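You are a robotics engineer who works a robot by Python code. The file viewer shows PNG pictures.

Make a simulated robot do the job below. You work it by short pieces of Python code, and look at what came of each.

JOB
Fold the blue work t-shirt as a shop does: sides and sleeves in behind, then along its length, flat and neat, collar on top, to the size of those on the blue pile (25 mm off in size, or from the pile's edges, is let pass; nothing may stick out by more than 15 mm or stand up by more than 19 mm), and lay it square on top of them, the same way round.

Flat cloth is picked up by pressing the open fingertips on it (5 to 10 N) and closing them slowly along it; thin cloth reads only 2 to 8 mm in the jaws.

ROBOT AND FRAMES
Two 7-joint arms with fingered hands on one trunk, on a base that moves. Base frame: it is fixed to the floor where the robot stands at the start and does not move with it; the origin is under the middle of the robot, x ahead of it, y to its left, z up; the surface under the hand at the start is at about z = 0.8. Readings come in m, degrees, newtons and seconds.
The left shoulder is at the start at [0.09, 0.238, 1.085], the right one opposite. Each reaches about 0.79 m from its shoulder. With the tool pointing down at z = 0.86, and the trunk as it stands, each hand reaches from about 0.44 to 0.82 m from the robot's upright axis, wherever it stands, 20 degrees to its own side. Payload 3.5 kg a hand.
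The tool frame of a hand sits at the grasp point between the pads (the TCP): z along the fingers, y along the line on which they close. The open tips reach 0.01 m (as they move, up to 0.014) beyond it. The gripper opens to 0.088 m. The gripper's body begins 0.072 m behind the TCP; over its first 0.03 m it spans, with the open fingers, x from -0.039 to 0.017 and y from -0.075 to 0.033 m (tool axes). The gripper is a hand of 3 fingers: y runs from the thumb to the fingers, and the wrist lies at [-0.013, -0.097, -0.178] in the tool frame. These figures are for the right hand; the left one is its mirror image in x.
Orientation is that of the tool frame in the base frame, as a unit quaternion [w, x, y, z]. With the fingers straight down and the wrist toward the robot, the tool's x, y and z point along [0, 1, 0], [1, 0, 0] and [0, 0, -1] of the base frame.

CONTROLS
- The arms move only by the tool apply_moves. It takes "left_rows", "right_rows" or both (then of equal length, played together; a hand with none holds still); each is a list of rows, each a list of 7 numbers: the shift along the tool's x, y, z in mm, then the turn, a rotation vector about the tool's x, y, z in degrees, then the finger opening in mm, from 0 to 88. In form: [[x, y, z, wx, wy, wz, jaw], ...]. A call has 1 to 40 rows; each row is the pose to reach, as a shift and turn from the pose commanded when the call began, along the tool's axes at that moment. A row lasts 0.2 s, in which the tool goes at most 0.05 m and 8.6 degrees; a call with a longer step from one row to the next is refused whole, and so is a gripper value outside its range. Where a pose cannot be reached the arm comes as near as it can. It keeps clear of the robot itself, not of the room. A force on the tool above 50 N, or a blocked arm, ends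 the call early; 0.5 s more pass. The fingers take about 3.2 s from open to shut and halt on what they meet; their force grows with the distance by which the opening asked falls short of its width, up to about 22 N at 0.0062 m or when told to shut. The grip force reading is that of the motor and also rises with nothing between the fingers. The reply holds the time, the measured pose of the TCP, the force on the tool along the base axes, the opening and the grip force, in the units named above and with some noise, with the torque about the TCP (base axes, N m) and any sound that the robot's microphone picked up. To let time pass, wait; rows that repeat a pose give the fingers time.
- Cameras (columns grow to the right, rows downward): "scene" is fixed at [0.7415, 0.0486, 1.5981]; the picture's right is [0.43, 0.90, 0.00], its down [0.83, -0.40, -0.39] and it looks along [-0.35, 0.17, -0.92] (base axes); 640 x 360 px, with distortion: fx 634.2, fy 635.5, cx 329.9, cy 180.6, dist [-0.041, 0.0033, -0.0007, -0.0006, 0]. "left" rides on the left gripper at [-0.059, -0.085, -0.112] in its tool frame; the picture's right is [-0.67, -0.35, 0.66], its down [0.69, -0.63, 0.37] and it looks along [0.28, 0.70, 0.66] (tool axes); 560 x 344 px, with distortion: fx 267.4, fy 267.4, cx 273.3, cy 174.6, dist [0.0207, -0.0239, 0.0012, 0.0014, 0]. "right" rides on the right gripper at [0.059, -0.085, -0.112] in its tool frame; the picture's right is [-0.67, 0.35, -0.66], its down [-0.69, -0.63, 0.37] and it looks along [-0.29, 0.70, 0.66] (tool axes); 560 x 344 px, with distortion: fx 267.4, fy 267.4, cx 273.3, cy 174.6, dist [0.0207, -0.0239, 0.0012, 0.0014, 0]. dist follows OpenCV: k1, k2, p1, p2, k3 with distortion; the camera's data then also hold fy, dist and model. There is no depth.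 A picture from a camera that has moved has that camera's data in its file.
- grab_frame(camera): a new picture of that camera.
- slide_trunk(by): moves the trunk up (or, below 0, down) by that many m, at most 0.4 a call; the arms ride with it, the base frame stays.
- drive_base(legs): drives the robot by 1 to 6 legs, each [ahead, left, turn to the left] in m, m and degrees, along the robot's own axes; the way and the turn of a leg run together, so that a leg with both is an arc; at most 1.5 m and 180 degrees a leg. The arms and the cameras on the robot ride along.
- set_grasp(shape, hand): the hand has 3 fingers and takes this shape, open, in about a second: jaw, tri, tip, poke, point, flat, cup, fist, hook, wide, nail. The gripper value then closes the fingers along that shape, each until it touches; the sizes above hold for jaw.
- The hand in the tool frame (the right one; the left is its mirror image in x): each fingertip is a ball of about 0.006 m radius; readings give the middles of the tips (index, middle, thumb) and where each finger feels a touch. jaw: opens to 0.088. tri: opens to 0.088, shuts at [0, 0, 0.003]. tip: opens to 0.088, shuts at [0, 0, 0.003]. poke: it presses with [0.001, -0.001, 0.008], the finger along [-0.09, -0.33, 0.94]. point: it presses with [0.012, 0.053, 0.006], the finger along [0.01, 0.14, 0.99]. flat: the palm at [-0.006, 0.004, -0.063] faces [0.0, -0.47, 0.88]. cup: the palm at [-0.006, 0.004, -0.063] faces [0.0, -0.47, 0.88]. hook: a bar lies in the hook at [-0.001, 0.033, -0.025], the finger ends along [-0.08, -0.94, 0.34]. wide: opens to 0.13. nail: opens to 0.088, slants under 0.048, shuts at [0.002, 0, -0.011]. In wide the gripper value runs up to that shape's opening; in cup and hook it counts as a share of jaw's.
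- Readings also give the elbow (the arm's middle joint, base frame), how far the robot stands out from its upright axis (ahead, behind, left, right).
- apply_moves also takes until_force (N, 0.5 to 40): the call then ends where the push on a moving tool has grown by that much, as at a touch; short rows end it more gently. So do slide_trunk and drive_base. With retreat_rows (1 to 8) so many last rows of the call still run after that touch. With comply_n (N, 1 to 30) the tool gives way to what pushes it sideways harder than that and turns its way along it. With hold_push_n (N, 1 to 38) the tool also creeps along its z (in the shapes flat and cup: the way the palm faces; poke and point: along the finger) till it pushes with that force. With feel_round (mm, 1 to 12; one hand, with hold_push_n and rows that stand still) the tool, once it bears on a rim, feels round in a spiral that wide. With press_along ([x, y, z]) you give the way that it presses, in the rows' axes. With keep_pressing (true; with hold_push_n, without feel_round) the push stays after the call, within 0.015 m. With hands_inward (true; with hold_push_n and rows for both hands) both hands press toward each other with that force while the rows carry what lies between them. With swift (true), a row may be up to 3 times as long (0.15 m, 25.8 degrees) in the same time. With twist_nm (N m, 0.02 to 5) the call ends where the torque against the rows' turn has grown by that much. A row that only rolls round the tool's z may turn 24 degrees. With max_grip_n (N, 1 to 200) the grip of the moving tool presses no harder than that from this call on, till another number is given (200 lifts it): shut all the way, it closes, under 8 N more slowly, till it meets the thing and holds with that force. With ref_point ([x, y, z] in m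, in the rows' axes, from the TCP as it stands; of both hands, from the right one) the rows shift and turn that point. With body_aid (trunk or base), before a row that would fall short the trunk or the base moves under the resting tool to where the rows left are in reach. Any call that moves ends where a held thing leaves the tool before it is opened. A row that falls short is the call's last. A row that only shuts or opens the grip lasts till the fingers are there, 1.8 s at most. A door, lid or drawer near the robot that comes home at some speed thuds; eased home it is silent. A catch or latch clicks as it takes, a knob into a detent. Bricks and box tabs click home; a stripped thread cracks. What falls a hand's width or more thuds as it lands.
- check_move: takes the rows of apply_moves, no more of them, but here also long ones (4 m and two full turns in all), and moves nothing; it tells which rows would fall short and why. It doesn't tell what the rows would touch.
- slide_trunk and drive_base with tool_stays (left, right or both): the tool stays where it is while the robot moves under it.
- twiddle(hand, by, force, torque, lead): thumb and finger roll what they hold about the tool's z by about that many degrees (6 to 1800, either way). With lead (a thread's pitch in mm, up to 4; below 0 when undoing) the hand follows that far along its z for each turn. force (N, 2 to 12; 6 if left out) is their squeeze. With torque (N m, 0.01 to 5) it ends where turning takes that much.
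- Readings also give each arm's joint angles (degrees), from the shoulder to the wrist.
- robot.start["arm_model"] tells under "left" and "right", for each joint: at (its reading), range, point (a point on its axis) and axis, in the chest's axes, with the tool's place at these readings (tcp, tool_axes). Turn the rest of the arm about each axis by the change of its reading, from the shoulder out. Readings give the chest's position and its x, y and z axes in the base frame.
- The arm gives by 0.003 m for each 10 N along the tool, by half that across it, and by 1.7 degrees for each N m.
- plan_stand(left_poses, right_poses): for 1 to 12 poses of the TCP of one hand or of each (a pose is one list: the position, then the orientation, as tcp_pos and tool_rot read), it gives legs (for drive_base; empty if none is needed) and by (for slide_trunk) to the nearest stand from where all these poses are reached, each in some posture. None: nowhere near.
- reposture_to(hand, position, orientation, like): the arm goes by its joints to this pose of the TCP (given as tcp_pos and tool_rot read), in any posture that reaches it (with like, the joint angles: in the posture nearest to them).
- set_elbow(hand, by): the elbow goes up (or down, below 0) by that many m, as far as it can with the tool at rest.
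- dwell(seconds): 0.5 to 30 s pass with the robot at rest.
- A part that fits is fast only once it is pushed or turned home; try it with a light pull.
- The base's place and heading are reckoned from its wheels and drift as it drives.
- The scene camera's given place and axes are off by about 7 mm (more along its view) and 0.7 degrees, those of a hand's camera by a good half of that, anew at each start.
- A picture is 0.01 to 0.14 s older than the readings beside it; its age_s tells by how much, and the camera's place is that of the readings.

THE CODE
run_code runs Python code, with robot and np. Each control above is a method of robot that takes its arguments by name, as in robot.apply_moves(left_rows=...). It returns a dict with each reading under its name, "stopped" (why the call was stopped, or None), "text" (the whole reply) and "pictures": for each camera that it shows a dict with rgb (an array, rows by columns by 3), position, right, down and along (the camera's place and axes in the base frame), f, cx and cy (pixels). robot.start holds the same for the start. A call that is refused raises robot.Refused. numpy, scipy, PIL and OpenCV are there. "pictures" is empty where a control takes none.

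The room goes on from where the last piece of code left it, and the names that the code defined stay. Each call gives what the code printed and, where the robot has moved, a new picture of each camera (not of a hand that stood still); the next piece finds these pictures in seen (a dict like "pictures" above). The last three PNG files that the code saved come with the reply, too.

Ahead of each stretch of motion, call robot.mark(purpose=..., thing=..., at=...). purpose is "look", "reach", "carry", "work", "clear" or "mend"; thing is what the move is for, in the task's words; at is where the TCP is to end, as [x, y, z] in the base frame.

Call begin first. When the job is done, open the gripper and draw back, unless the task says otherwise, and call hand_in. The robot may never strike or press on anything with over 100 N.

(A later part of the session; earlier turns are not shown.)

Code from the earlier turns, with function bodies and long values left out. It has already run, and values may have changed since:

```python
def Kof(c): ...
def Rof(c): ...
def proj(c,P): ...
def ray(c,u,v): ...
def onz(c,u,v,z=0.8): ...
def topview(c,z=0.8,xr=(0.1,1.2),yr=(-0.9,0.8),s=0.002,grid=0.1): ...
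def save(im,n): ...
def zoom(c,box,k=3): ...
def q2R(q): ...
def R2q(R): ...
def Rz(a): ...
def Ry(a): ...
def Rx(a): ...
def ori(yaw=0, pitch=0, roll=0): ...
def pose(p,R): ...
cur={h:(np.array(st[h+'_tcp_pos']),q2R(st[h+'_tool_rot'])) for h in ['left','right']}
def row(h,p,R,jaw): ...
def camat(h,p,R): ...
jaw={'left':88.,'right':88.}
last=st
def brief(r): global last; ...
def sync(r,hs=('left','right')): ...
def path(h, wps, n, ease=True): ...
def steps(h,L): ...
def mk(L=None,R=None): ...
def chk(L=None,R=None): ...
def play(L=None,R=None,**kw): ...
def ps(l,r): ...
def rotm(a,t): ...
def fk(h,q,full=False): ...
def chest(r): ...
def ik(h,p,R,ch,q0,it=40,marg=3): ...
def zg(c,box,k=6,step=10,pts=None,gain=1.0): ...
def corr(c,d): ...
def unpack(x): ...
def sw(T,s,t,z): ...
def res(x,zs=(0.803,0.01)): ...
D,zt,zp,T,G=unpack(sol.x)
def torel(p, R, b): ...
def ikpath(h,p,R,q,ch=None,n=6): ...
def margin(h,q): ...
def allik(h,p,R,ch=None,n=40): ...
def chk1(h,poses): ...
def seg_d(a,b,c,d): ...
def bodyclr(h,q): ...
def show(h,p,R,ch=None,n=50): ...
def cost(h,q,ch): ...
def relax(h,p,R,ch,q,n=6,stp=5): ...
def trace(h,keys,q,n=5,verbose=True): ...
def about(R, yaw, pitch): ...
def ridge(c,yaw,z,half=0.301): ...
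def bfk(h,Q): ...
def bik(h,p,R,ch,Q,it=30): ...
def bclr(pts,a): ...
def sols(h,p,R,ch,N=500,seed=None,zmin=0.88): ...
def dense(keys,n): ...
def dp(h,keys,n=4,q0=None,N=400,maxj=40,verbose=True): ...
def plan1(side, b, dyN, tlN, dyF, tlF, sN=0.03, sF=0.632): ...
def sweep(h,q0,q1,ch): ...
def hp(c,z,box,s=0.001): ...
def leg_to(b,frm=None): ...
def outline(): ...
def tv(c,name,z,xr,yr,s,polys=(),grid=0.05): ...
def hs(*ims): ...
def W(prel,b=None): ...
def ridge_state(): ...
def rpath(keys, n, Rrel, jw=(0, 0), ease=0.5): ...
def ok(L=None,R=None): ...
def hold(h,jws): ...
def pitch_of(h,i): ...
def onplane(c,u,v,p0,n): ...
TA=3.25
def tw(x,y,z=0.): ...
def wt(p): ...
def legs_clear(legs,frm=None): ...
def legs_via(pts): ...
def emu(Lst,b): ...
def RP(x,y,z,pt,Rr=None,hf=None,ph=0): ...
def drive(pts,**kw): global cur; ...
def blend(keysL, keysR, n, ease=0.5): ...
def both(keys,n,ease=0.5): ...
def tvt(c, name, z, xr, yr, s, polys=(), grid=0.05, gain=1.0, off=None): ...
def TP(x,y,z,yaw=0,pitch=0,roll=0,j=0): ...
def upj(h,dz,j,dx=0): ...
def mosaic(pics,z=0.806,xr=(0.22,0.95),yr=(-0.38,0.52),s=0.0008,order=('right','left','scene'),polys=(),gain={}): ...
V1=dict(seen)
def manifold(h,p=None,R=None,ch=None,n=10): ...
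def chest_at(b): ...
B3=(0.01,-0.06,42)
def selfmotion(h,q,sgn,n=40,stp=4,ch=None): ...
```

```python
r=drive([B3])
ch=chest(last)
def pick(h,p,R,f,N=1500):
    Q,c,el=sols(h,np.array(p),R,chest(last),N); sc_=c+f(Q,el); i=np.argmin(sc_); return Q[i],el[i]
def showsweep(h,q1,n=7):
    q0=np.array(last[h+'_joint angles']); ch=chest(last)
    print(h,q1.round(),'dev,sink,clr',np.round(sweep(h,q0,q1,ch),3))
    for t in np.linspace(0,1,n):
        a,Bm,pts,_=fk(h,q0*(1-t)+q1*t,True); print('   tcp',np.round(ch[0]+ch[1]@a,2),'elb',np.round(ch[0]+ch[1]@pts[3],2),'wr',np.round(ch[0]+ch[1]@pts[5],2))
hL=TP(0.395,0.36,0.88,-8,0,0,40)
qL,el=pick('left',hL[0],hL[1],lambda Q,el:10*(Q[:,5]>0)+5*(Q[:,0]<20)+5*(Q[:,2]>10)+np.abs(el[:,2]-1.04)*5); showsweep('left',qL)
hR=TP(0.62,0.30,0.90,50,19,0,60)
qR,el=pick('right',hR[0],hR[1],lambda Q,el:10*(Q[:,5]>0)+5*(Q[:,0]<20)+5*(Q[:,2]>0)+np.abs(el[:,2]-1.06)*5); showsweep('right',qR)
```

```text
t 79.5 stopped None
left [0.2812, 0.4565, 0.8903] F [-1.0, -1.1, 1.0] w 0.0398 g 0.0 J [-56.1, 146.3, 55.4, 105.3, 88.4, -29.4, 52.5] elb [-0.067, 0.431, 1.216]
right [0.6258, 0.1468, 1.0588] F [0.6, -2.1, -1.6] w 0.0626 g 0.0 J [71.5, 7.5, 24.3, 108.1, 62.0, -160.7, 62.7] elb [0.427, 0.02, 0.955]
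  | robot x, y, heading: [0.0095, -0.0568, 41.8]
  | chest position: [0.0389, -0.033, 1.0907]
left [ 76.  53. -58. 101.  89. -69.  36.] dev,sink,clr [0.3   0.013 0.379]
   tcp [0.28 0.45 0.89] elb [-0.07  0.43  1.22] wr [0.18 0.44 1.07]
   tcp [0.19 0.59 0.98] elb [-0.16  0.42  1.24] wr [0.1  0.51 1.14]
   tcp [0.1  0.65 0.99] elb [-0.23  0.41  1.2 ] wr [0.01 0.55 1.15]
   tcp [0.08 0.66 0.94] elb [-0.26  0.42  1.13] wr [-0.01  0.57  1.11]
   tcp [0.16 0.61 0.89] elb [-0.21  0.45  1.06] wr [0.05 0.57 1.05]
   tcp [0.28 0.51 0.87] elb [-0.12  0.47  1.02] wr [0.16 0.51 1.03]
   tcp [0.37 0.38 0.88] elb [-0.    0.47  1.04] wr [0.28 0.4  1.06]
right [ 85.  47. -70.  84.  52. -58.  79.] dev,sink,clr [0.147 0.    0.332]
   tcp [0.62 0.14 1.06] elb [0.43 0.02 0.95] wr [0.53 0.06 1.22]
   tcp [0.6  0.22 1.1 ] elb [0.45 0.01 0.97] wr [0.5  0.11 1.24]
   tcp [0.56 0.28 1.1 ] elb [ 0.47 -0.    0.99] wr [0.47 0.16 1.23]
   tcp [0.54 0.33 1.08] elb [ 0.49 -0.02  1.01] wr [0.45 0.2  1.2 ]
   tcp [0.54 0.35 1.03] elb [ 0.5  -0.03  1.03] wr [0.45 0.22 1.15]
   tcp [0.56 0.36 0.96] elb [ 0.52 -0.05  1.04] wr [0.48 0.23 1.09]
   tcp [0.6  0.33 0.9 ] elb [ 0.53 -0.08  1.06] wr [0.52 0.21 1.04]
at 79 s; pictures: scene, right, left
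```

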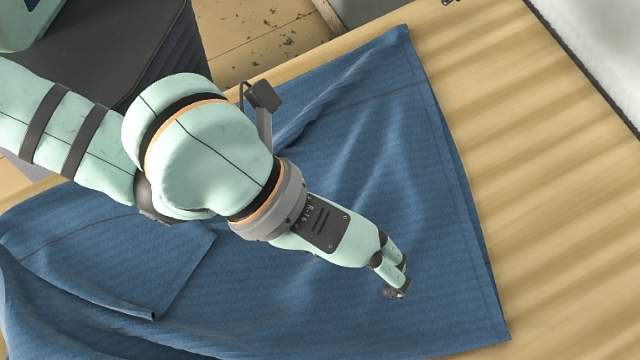

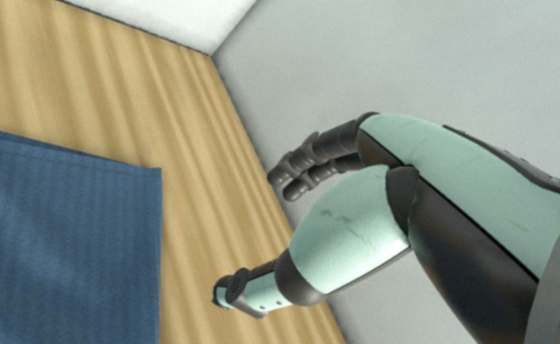

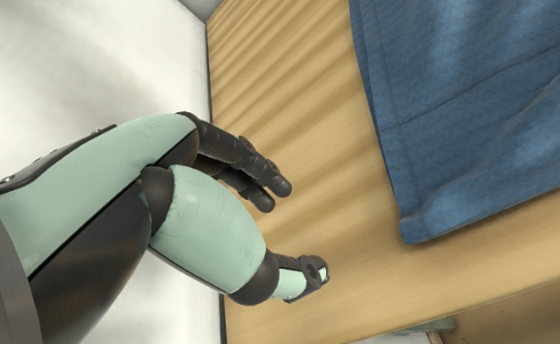

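```python
def sweepinfo(h,q0,Q1,ch):
    t=np.linspace(0,1,13); Q=(np.array(q0)[None,None]*(1-t)[None,:,None]+Q1[:,None]*t[None,:,None]).reshape(-1,7)
    a,Bm,pts,_=bfk(h,Q); N=len(Q1)
    a=(ch[0]+a@ch[1].T).reshape(N,-1,3); pts=(ch[0]+pts@ch[1].T).reshape(N,-1,7,3)
    d=a[:,-1]-a[:,0]; tt=np.clip(np.einsum('nkj,nj->nk',a-a[:,:1],d)/(d*d).sum(1)[:,None],0,1)
    dev=np.linalg.norm(a-a[:,:1]-tt[...,None]*d[:,None],axis=2).max(1)
    ymax=np.maximum(a[...,1].max(1)+0.05,np.maximum(pts[:,:,3,1].max(1),pts[:,:,5,1].max(1))+0.075)
    return dev,ymax,a[...,2].min(1)
ch=chest(last); q0=last['left_joint angles']; best=[]
for x in [0.38,0.44,0.5]:
  for y in [0.0,0.1,0.2]:
    for z in [0.92,1.02,1.12]:
      for yw in [-45,-20]:
        p=W((x,y,z)); R=ori(41.8+yw,5)
        Q,c,el=sols('left',p,R,ch,150); k=(Q[:,5]<0)&(Q[:,0]>-10)&(Q[:,1]<112)&(Q[:,2]<30)&(c<1.2)
        if not k.any(): continue
        Q=Q[k]; dev,ym,zm=sweepinfo('left',q0,Q,ch); s=ym+2*np.maximum(dev-0.17,0)+5*np.maximum(0.87-zm,0); i=s.argmin()
        best.append((s[i],x,y,z,yw,dev[i],ym[i],zm[i],Q[i],el[k][i]))
best.sort(key=lambda a:a[0])
for b in best[:10]: print(np.round(b[:8],3),b[8].round(),b[9].round(2))
```

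```text
[  0.545   0.38    0.2     1.02  -45.      0.11    0.545   0.894] [ 41.  98.  -5. 141. 118. -67.  39.] [-0.23  0.44  1.14]
[  0.564   0.38    0.2     1.12  -45.      0.129   0.564   0.894] [ 72.  98. -17. 131. 138. -83.  43.] [-0.2   0.44  1.17]
[  0.566   0.38    0.2     1.12  -20.      0.135   0.566   0.894] [  86.   94.  -24.  138.  130. -100.   84.] [-0.18  0.45  1.18]
[  0.593   0.44    0.2     1.02  -20.      0.163   0.593   0.894] [ 68.  87. -30. 138. 102. -88.  78.] [-0.16  0.47  1.13]
[  0.594   0.44    0.2     1.02  -45.      0.161   0.594   0.894] [ 60.  89. -26. 130. 115. -72.  36.] [-0.18  0.46  1.12]
[  0.602   0.44    0.2     1.12  -20.      0.167   0.602   0.894] [  86.   85.  -29.  128.  123. -103.   80.] [-0.14  0.47  1.16]
[  0.606   0.44    0.2     1.12  -45.      0.168   0.606   0.894] [ 77.  86. -23. 121. 132. -92.  43.] [-0.15  0.47  1.15]
[  0.63    0.44    0.2     0.92  -45.      0.183   0.604   0.894] [ 46.  85. -30. 133.  94. -61.  34.] [-0.19  0.46  1.08]
[  0.644   0.44    0.2     0.92  -20.      0.19    0.605   0.894] [ 54.  83. -39. 141.  77. -78.  80.] [-0.17  0.47  1.08]
[  0.652   0.38    0.1     1.12  -45.      0.201   0.591   0.894] [ 99.  76. -38. 133. 126. -92.  70.] [-0.08  0.47  1.18]
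at 79 s; pictures: none, as the robot has not moved
```

```python
robot.mark(purpose='mend',thing='the blue work t-shirt',at=hL[0].tolist())
p=W((0.39,0.2,1.02)); R_=ori(41.8-45,5)
qL,el=pick('left',p,R_,lambda Q,el:np.abs(Q-[43,97,-8,139,118,-68,39]).max(1)/3); print(qL.round(),sweepinfo('left',last['left_joint angles'],qL[None],chest(last)))
r=robot.reposture_to(hand='left',position=p.tolist(),orientation=R2q(R_),like=qL.tolist()); brief(r); sync(r,['left'])
r=robot.set_grasp(shape='poke',hand='right'); brief(r)
hR=TP(0.615,0.315,0.87,50,19,0,60)
qR,el=pick('right',hR[0],hR[1],lambda Q,el:10*(Q[:,5]>0)+5*(Q[:,0]<20)+5*(Q[:,2]>0)+np.abs(el[:,2]-1.06)*5); print(qR.round(),sweepinfo('right',last['right_joint angles'],qR[None],chest(last)))
robot.mark(purpose='mend',thing='the blue work t-shirt',at=hR[0].tolist())
r=robot.reposture_to(hand='right',position=hR[0].tolist(),orientation=R2q(hR[1]),like=qR.tolist()); brief(r); sync(r,['right'])
print(r['right_fingertips'],r['right_shape'])
```

```text
[ 45.  95.  -9. 139. 117. -70.  39.] (array([0.12108263]), array([0.55510461]), array([0.89357379]))
t 82.4 stopped None
left [0.1673, 0.3518, 1.0211] F [-0.4, -2.2, 1.4] w 0.0398 g 0.1 J [46.8, 96.1, -9.9, 139.6, 117.8, -68.9, 39.3] elb [-0.218, 0.443, 1.138]
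right [0.6253, 0.1466, 1.0591] F [1.8, -0.9, -0.6] w 0.0626 g 0.0 J [71.2, 7.9, 23.9, 108.0, 62.1, -160.1, 62.7] elb [0.428, 0.018, 0.955]
  | robot x, y, heading: [0.0094, -0.0568, 41.8]
  | chest position: [0.0377, -0.0335, 1.0914]
t 84.0 stopped None
left [0.1672, 0.352, 1.0212] F [-0.4, -2.2, 1.4] w 0.0398 g 0.1 J [46.7, 96.1, -9.8, 139.5, 117.8, -68.9, 39.2] elb [-0.219, 0.443, 1.138]
right [0.6252, 0.1465, 1.0592] F [1.8, -1.0, -0.5] w 0.0 g 0.1 J [71.2, 7.9, 23.9, 108.0, 62.1, -160.1, 62.7] elb [0.428, 0.018, 0.954]
  | robot x, y, heading: [0.0094, -0.0568, 41.8]
  | chest position: [0.0376, -0.0336, 1.0914]
[ 86.  43. -77.  79.  48. -54.  83.] (array([0.1587437]), array([0.42828877]), array([0.8700073]))
t 86.6 stopped None
left [0.1669, 0.3515, 1.021] F [0.2, -1.2, 1.6] w 0.0398 g 0.1 J [46.6, 96.6, -9.2, 139.7, 118.3, -68.7, 39.2] elb [-0.219, 0.442, 1.138]
right [0.5965, 0.3487, 0.8703] F [1.3, -0.9, 0.5] w 0.0 g 0.1 J [84.5, 43.8, -73.0, 81.2, 47.5, -55.9, 81.8] elb [0.52, -0.066, 1.05]
  | robot x, y, heading: [0.0094, -0.0568, 41.8]
  | chest position: [0.0382, -0.0332, 1.0898]
[[0.0017, 0.0012, 0.0034], [-0.0071, -0.0028, -0.0404], [0.0046, -0.0021, -0.0354]] poke
at 87 s; pictures: scene, right, left
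```

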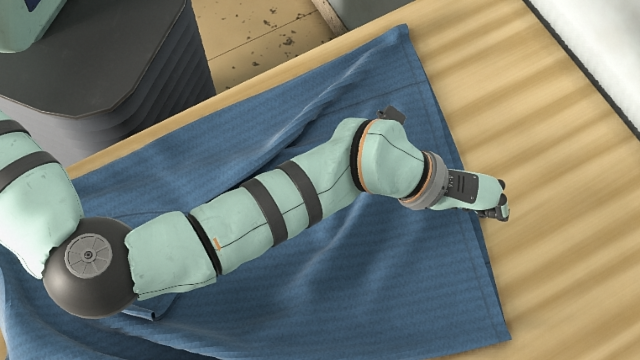

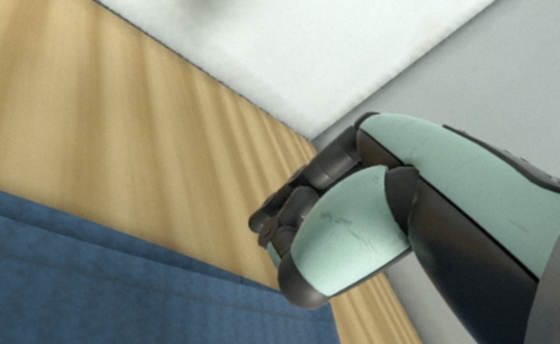

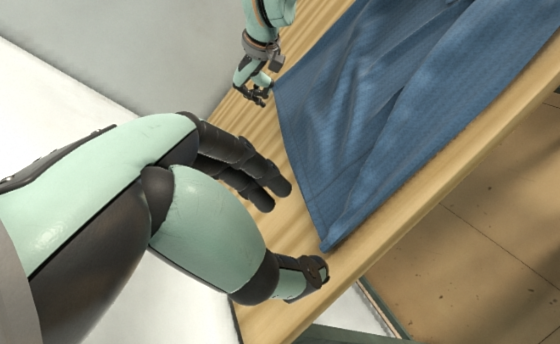

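```python
V2=dict(seen)
tip=cur['right'][0]+cur['right'][1]@np.array(last['right_fingertips'][0]); print(wt(tip))
a=tvt(V2['right'],'right',0.803,(0.52,0.72),(0.26,0.38),0.0003,[[wt(tip)]],0.02,gain=1.8)
b=tvt(V1['scene'],'scene',0.803,(0.52,0.72),(0.26,0.38),0.0003,[[wt(tip)]],0.02,gain=1.5)
save(hs(a,b),'a.png')
save(hs(zg(V2['right'],(200,150,330,290),5,20,pts=[tip],gain=1.5),zg(V2['scene'],(440,160,540,260),7,20,pts=[tip])),'b.png')
print(proj(corr(V2['right'],D['right']),tip),proj(corr(V2['scene'],D['scene']),tip))
```

```text
[0.61545059 0.31713895 0.86748319]
[[256.92980115 220.72645875]] [[486.03416231 212.9245803 ]]
at 87 s; pictures: a.png, b.png
```

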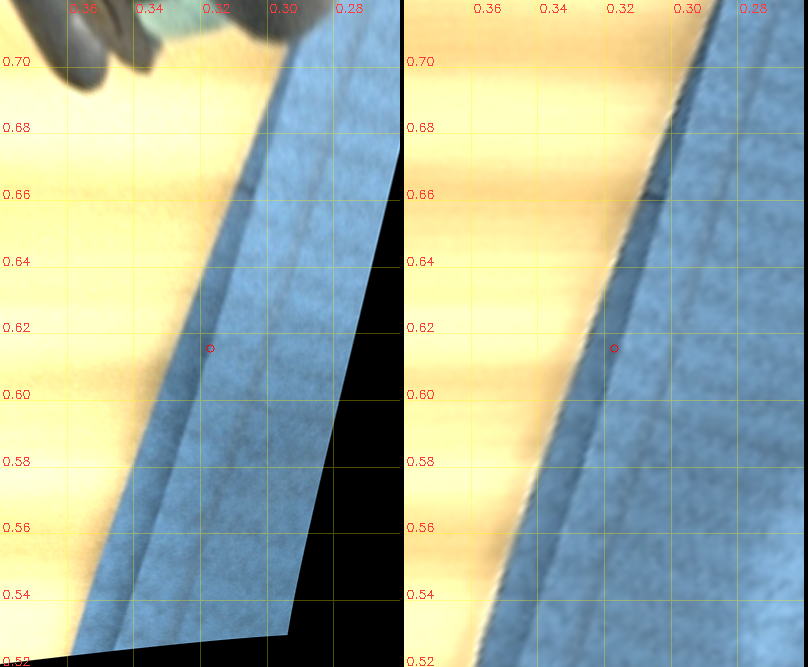

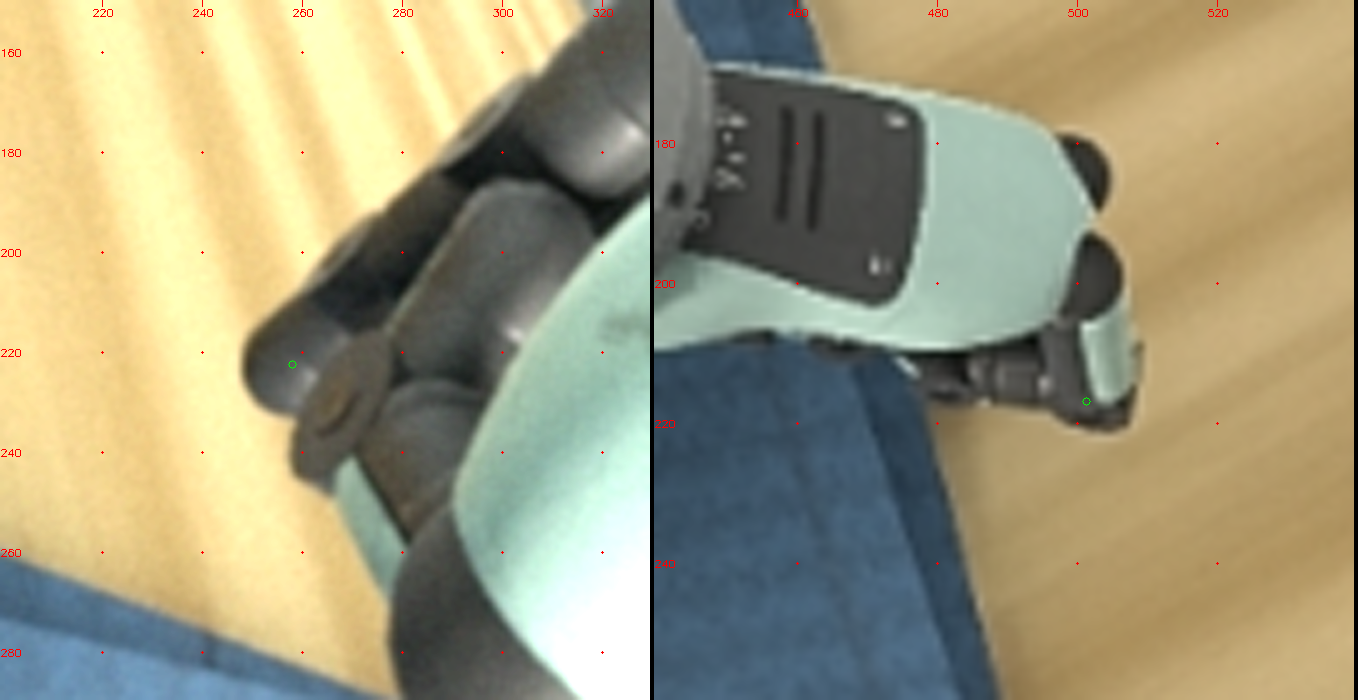

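```python
Rp_=ori(TA+60,19); ft=np.array(last['right_fingertips'][0])
pin=tw(0.575,0.337,0.8125)-Rp_@ft
jaw['right']=0.
R=path('right',[(pin+[0,0,0.03],Rp_,0),(pin,Rp_,0)],12)
L=path('left',[TP(0.33,0.35,0.90,-9,2,0,60),TP(0.388,0.354,0.835,-10,0,0,60)],12)
o=ok(L+[TP(0.388,0.354,0.81,-10,0,0,60),TP(0.36,0.358,0.81,-10,0,0,0)],R+[(pin-[0,0,0.006],Rp_,0)]*2); print(o,steps('left',L),steps('right',R))
if o=='OK':
    robot.mark(purpose='mend',thing='the blue work t-shirt',at=pin.tolist())
    r=play(L,R)
    tip=np.array(r['right_tcp_pos'])+q2R(r['right_tool_rot'])@np.array(r['right_fingertips'][0]); print(wt(tip),r['right_fingertips'],r['left_fingertips'])
    save(hs(tvt(r['pictures']['right'],'right',0.803,(0.50,0.64),(0.28,0.38),0.0002,[[wt(tip)]],0.02,gain=1.8),tvt(r['pictures']['left'],'left',0.805,(0.32,0.62),(0.25,0.42),0.0004,[[wt(tip)],[wt(cur['left'][0])]],0.02,gain=1.5)),'a.png')
```

```text
OK (np.float64(0.028477330118663283), np.float64(0.6476657917740772)) (np.float64(0.009970473013347414), np.float64(1.3647423812289505))
t 89.9 stopped None
left [0.3665, 0.3763, 0.8337] F [2.7, -1.0, 1.9] w 0.0578 g 0.2 J [62.6, 46.5, -46.0, 101.4, 82.4, -75.6, 32.1] elb [-0.011, 0.45, 0.972]
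right [0.5557, 0.3664, 0.8149] F [0.0, -1.6, 0.1] w 0.0 g 0.1 J [79.9, 38.9, -74.1, 78.3, 41.4, -45.8, 74.7] elb [0.508, -0.055, 1.017]
  | left joints allow a turn about the tool's z of: [130.0, -90.0]
  | right joints allow a turn about the tool's z of: [100.0, -20.0]
  | robot x, y, heading: [0.0094, -0.0568, 41.8]
  | chest position: [0.0394, -0.0329, 1.0898]
[0.57522338 0.33709058 0.81206929] [[0.0017, 0.0012, 0.0034], [-0.0071, -0.0028, -0.0404], [0.0046, -0.0021, -0.0354]] [[-0.0046, 0.0356, 0.0028], [0.0102, 0.0346, 0.0029], [0.0003, -0.0368, 0.0017]]
Traceback (most recent call last):
  File "code59", line 12, in <module>
    save(hs(tvt(r['pictures']['right'],'right',0.803,(0.50,0.64),(0.28,0.38),0.0002,[[wt(tip)]],0.02,gain=1.8),tvt(r['pictures']['left'],'left',0.805,(0.32,0.62),(0.25,0.42),0.0004,[[wt(tip)],[wt(cur['left'][0])]],0.02,gain=1.5)),'a.png')
                ~~~~~~~~~~~~~^^^^^^^^^
KeyError: 'right'
at 90 s; pictures: scene, right, left
```

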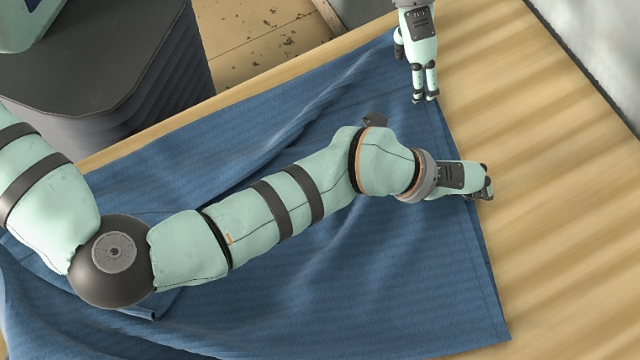

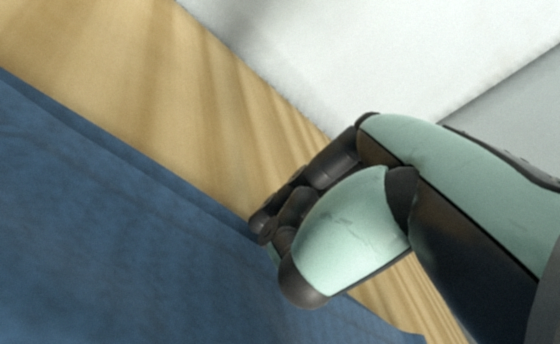

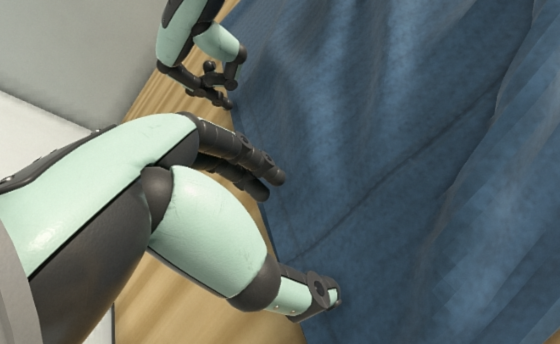

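```python
robot.mark(purpose='mend',thing='the blue work t-shirt',at=(pin-[0,0,0.004]).tolist())
r=play(None,hold('right',[0]*8),hold_push_n=8,keep_pressing=True)
tip=np.array(r['right_tcp_pos'])+q2R(r['right_tool_rot'])@np.array(r['right_fingertips'][0]); print(wt(tip))
pl,Rl=cur['left']; z=pl[2]
Lp=[(np.array([pl[0],pl[1],zz]),Rl,60) for zz in [0.826,0.819,0.815,0.814,0.814,0.814,0.814,0.814]]
r=play(Lp,None,hold_push_n=7); print(r.get('left_mean force'))
```

```text
t 91.8 stopped None
left [0.3663, 0.3765, 0.8337] F [0.5, -2.2, 0.6] w 0.0578 g 0.1 J [62.6, 46.4, -46.0, 100.9, 82.9, -75.4, 31.1] elb [-0.01, 0.45, 0.972]
right [0.5559, 0.3669, 0.8091] F [1.1, -0.2, 7.0] w 0.0 g 0.1 J [79.1, 38.2, -73.9, 77.2, 40.2, -44.8, 74.6] elb [0.506, -0.054, 1.013]
  | right joints allow a turn about the tool's z of: [100.0, -20.0]
  | robot x, y, heading: [0.0094, -0.0568, 41.8]
  | chest position: [0.0382, -0.0338, 1.0898]
[0.57545282 0.33758376 0.80627435]
t 93.9 stopped None
left [0.3664, 0.3774, 0.8116] F [-0.1, 0.7, 8.4] w 0.0626 g 1.1 J [60.3, 45.2, -46.5, 99.4, 79.9, -72.6, 28.8] elb [-0.013, 0.445, 0.96]
right [0.5561, 0.3669, 0.809] F [3.0, -0.6, 8.8] w 0.0 g 0.0 J [79.1, 38.1, -73.9, 76.9, 40.2, -44.6, 74.4] elb [0.506, -0.054, 1.012]
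  | left joints allow a turn about the tool's z of: [250.0, -90.0]
  | robot x, y, heading: [0.0094, -0.0568, 41.8]
  | chest position: [0.0377, -0.0342, 1.09]
[-0.1, 0.4, 5.89]
at 94 s; pictures: scene, right, left
```

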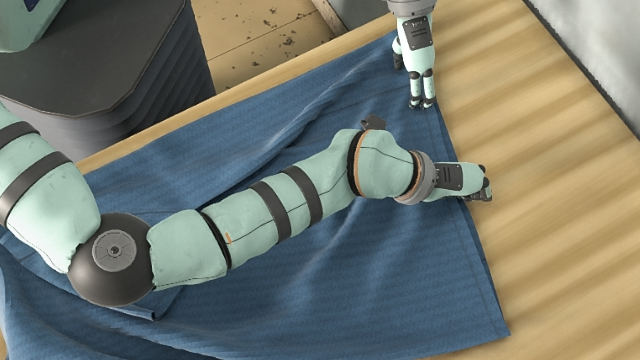

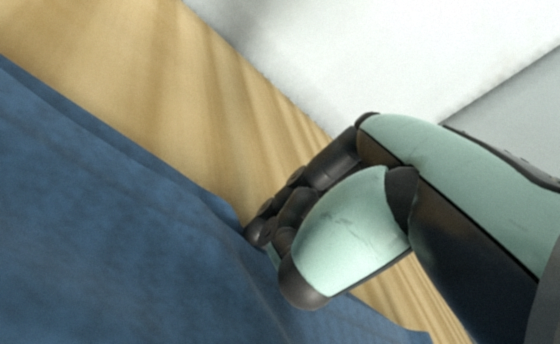

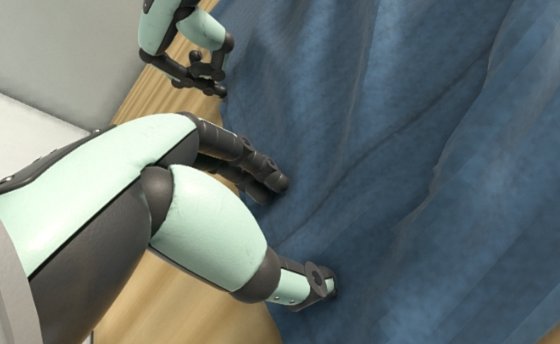

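```python
print(last['right_fingertips'])
save(hs(zg(seen['right'],(170,160,330,300),5,20,gain=2.0),zg(seen['left'],(170,50,270,150),7,20,gain=1.8)),'a.png')
tip=np.array(last['right_tcp_pos'])+q2R(last['right_tool_rot'])@np.array(last['right_fingertips'][0])
save(hs(tvt(seen['right'],'right',0.803,(0.50,0.64),(0.28,0.38),0.0002,[[wt(tip)]],0.02,gain=2),tvt(seen['scene'],'scene',0.803,(0.50,0.64),(0.28,0.38),0.0002,[[wt(tip)]],0.02,gain=1.5)),'b.png')
```

```text
[[0.0031, -0.0057, -0.0002], [-0.0071, -0.0028, -0.0404], [0.0046, -0.0021, -0.0354]]
at 94 s; pictures: a.png, b.png
```

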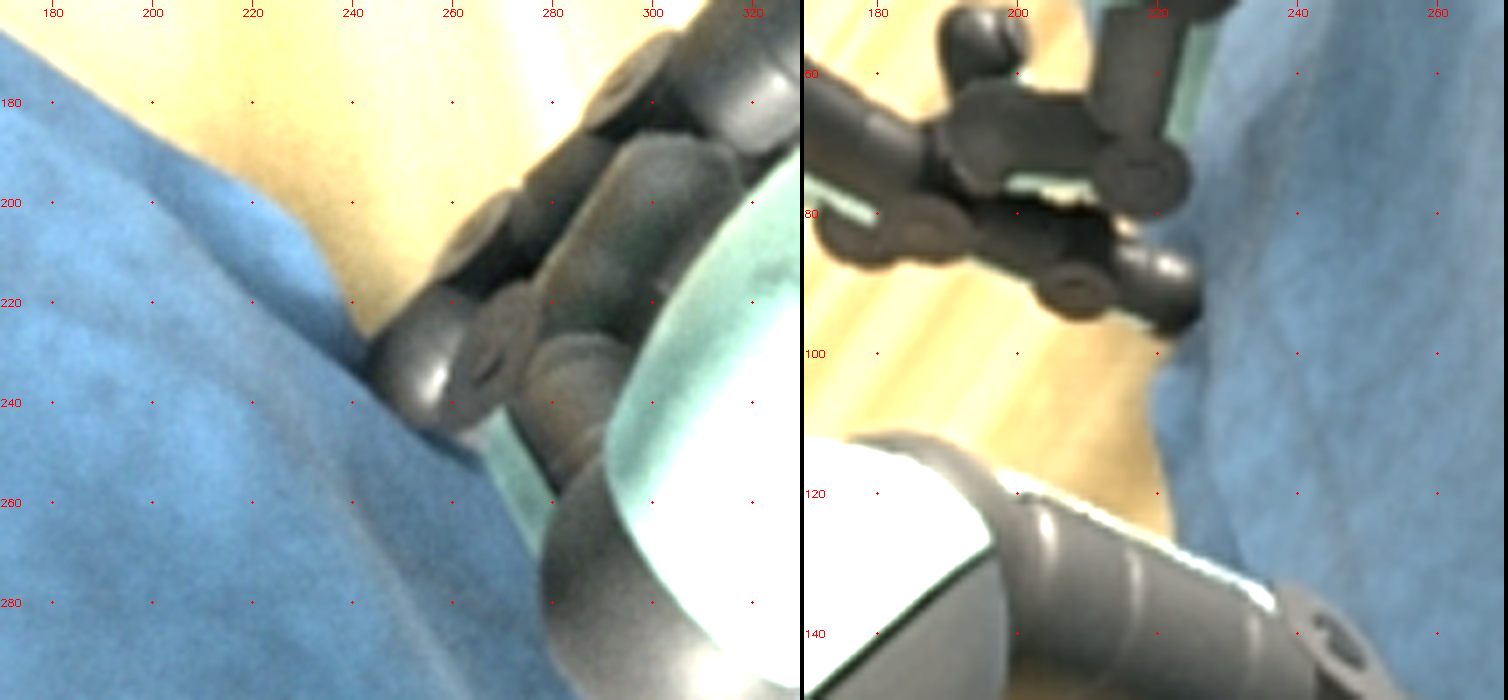

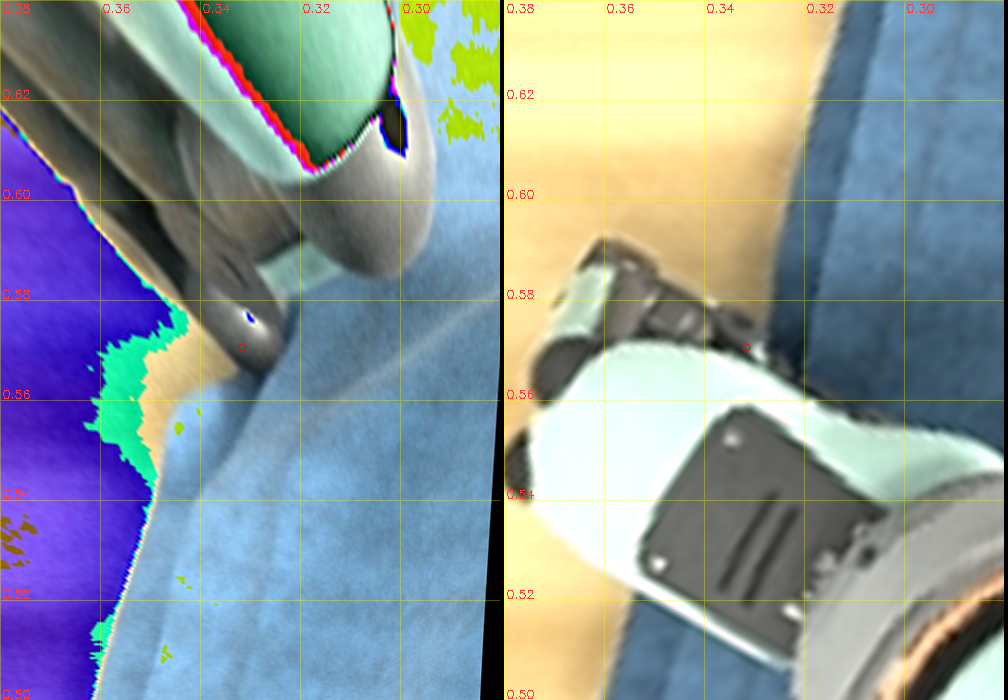

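```python
pl,Rl=cur['left']; yv=Rl[:,1].copy(); yv[2]=0
js=np.linspace(60,0,18)[1:]
Lp=[(pl-yv*(60-j)/2000,Rl,j) for j in js]; Lp+=[Lp[-1]]*2
r=play(Lp,None,hold_push_n=6); print(r['left_fingertips'],r['right_fingertips'])
```

```text
t 99.7 stopped None
left [0.3366, 0.379, 0.8124] F [2.4, -3.2, 6.9] w 0.0088 g 22.3 J [57.1, 50.0, -45.4, 105.4, 80.5, -72.4, 29.9] elb [-0.041, 0.451, 0.962]
right [0.5547, 0.3658, 0.8088] F [-1.7, -1.4, 7.0] w 0.0 g 0.1 J [78.9, 38.3, -73.8, 77.3, 40.0, -44.4, 74.2] elb [0.506, -0.055, 1.012]
  | left joints allow a turn about the tool's z of: [250.0, -90.0]
  | robot x, y, heading: [0.0094, -0.0568, 41.8]
  | chest position: [0.0375, -0.0347, 1.0899]
[[-0.0049, 0.0109, 0.0021], [0.0092, 0.0101, 0.0023], [-0.0008, -0.0017, -0.0005]] [[0.0028, -0.0085, -0.0008], [-0.0071, -0.0028, -0.0404], [0.0057, -0.0027, -0.0348]]
at 100 s; pictures: scene, left
```

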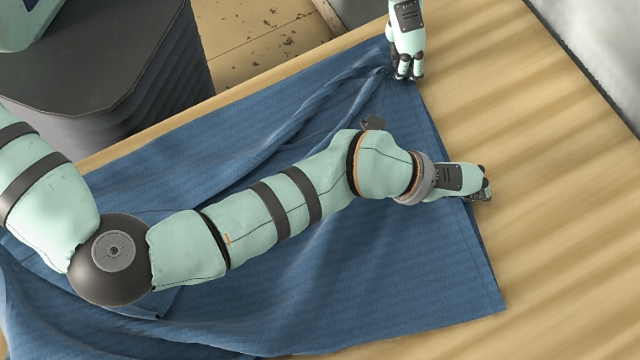

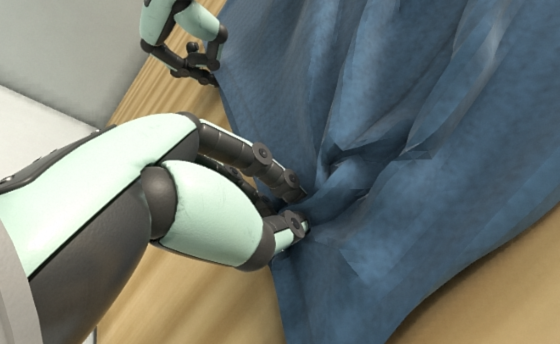

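```python
p0=wt(cur['left'][0]); print(p0)
L=path('left',[(tw(p0[0]-0.003,p0[1],0.83),cur['left'][1],0),(tw(p0[0]-0.02,p0[1]+0.008,0.855),cur['left'][1],0)],6)
r=play(L,None)
V3={k:robot.grab_frame(camera=k)['pictures'][k] for k in ['right','scene','left']}
save(hs(zg(V3['scene'],(300,0,480,180),4,50,gain=1.5),zg(V3['right'],(0,0,200,240),3,50,gain=1.5)),'a.png')
save(zg(V3['left'],(170,50,470,344),3,50,gain=1.8),'b.png')
```

```text
[0.3575452  0.35930765 0.8124    ]
t 103.3 stopped None
left [0.317, 0.3874, 0.8518] F [2.1, -1.9, 1.8] w 0.0037 g 21.8 J [59.2, 55.9, -43.3, 110.4, 87.1, -75.5, 32.2] elb [-0.058, 0.464, 0.989]
right [0.555, 0.3662, 0.8084] F [-0.7, -2.5, 8.1] w 0.0 g 0.1 J [78.9, 38.3, -73.8, 77.3, 40.0, -44.4, 74.2] elb [0.507, -0.055, 1.012]
  | left joints allow a turn about the tool's z of: [110.0, -90.0]
  | robot x, y, heading: [0.0094, -0.0568, 41.8]
  | chest position: [0.0376, -0.034, 1.0899]
at 104 s; pictures: scene, left, a.png, b.png
```

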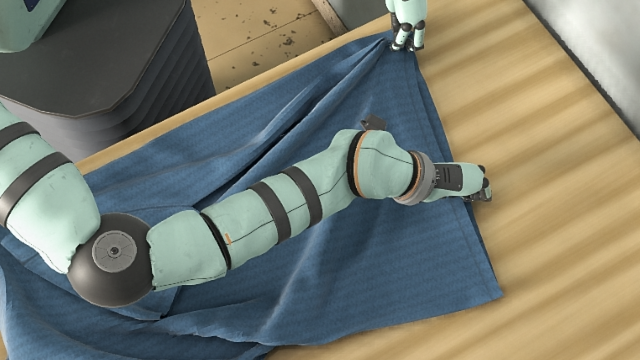

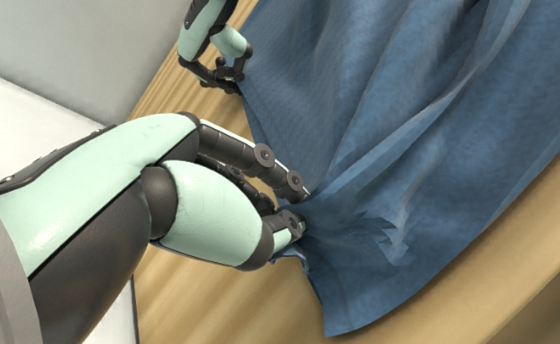

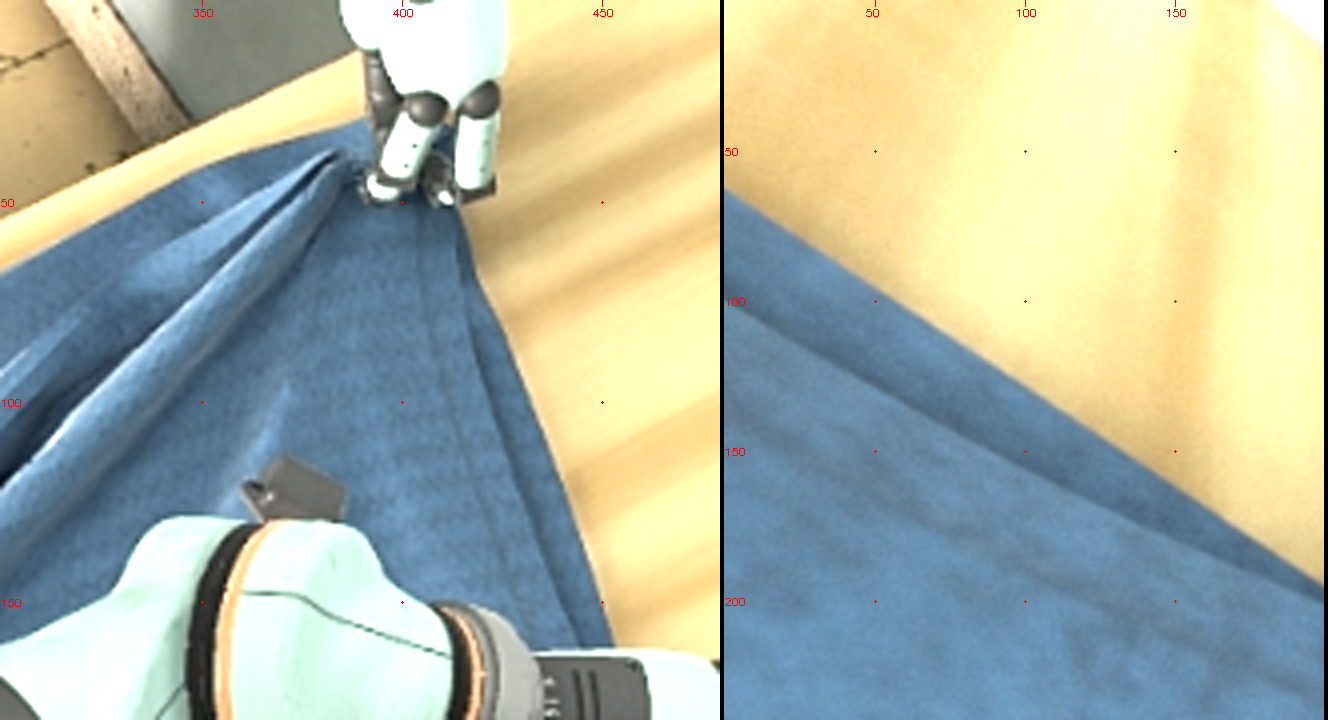

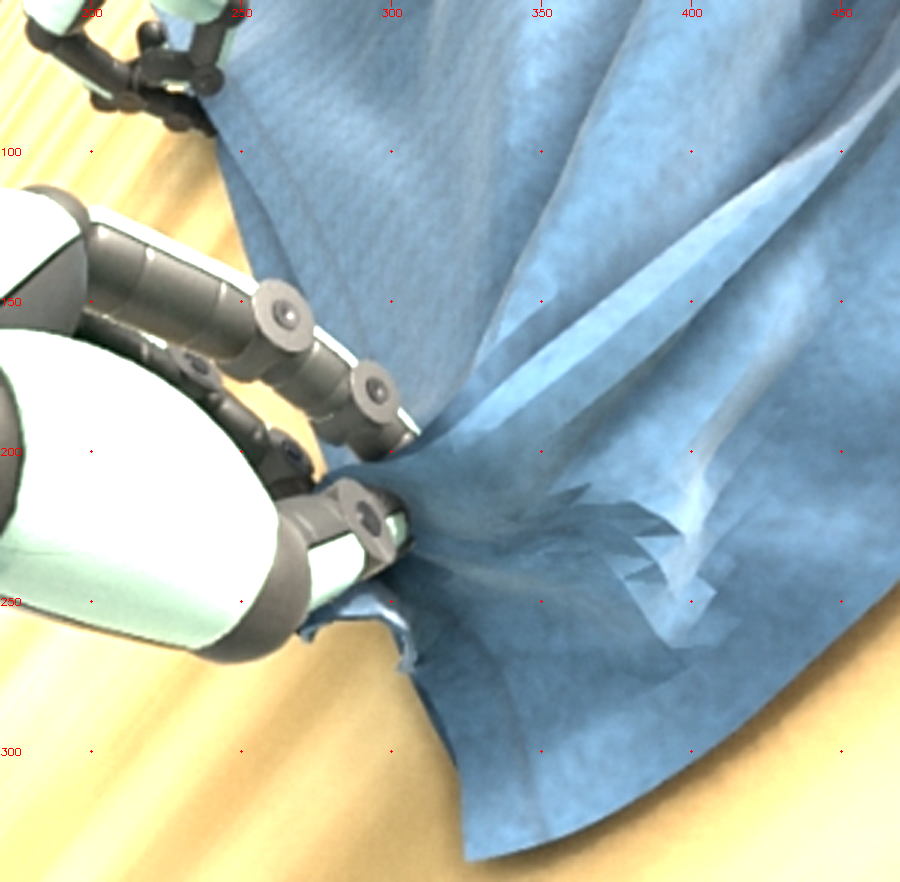

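```python
Rq=ori(TA-12,5)
L=path('left',[(tw(0.28,0.378,0.86),Rq,0),(tw(0.218,0.385,0.828),Rq,0)],12)
o=ok(L,None); print(o)
if o=='OK':
    robot.mark(purpose='mend',thing='the blue work t-shirt',at=L[-1][0].tolist())
    r=play(L,None)
    V3={k:robot.grab_frame(camera=k)['pictures'][k] for k in ['right','scene','left']}
    save(mosaic(V3,order=('scene',),xr=(0.18,0.85),s=0.0008),'a.png')
```

```text
OK
t 106.3 stopped None
left [0.196, 0.3979, 0.8254] F [-0.8, -2.1, 1.6] w 0.0037 g 21.5 J [32.6, 76.0, -30.6, 126.4, 86.4, -55.1, 16.3] elb [-0.199, 0.447, 1.012]
right [0.555, 0.3662, 0.8084] F [-0.3, -2.6, 8.2] w 0.0 g 0.2 J [78.9, 38.2, -73.9, 77.1, 40.1, -44.2, 74.0] elb [0.506, -0.055, 1.012]
  | left joints allow a turn about the tool's z of: [260.0, -90.0]
  | robot x, y, heading: [0.0094, -0.0568, 41.8]
  | chest position: [0.0369, -0.0341, 1.0899]
at 106 s; pictures: scene, left, a.png
```

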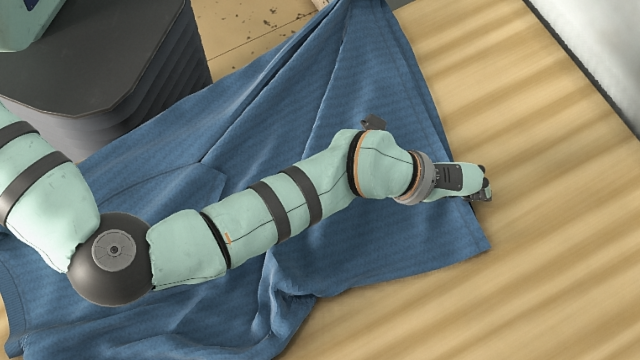

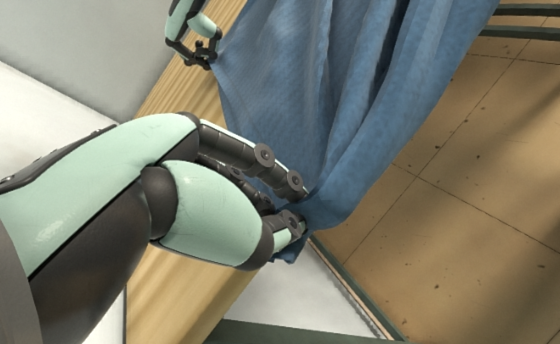

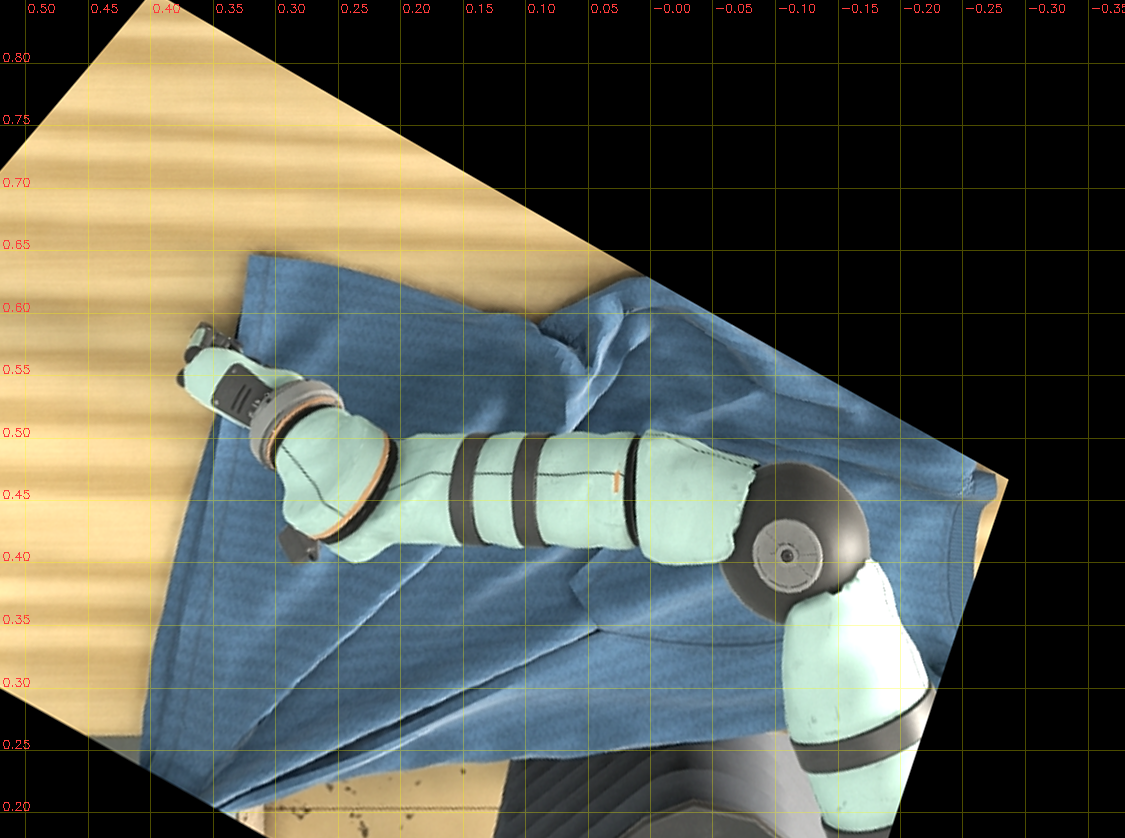

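```python
L=path('left',[(tw(0.25,0.385,0.865),ori(TA-12,3),0),(tw(0.305,0.385,0.885),ori(TA-12,-5),0),(tw(0.36,0.382,0.855),ori(TA-12,-15),0),(tw(0.385,0.378,0.826),ori(TA-12,-22),0)],16)
o=ok(L,None); print(o,steps('left',L))
if o=='OK':
    robot.mark(purpose='mend',thing='the blue work t-shirt',at=L[-1][0].tolist())
    r=play(L,None)
    V3={k:robot.grab_frame(camera=k)['pictures'][k] for k in ['right','scene','left']}
    save(mosaic(V3,order=('scene',),xr=(0.2,0.7),yr=(-0.1,0.5),s=0.0005),'a.png')
    save(zg(V3['left'],(170,0,560,344),3,50,gain=1.6),'b.png')
```

```text
OK (np.float64(0.015634862791371884), np.float64(2.3913339976307753))
t 110.0 stopped None
left [0.3635, 0.4001, 0.8228] F [-0.7, -0.4, 3.6] w 0.0027 g 22.1 J [77.6, 40.6, -57.8, 81.3, 101.7, -93.9, 30.7] elb [0.055, 0.442, 1.018]
right [0.5551, 0.3662, 0.8084] F [-0.8, -1.7, 8.2] w 0.0 g 0.0 J [78.9, 38.3, -73.8, 77.4, 40.0, -44.5, 74.2] elb [0.507, -0.055, 1.012]
  | left joints allow a turn about the tool's z of: [60.0, -120.0]
  | robot x, y, heading: [0.0094, -0.0568, 41.8]
  | chest position: [0.0382, -0.0339, 1.0899]
at 110 s; pictures: scene, left, a.png, b.png
```

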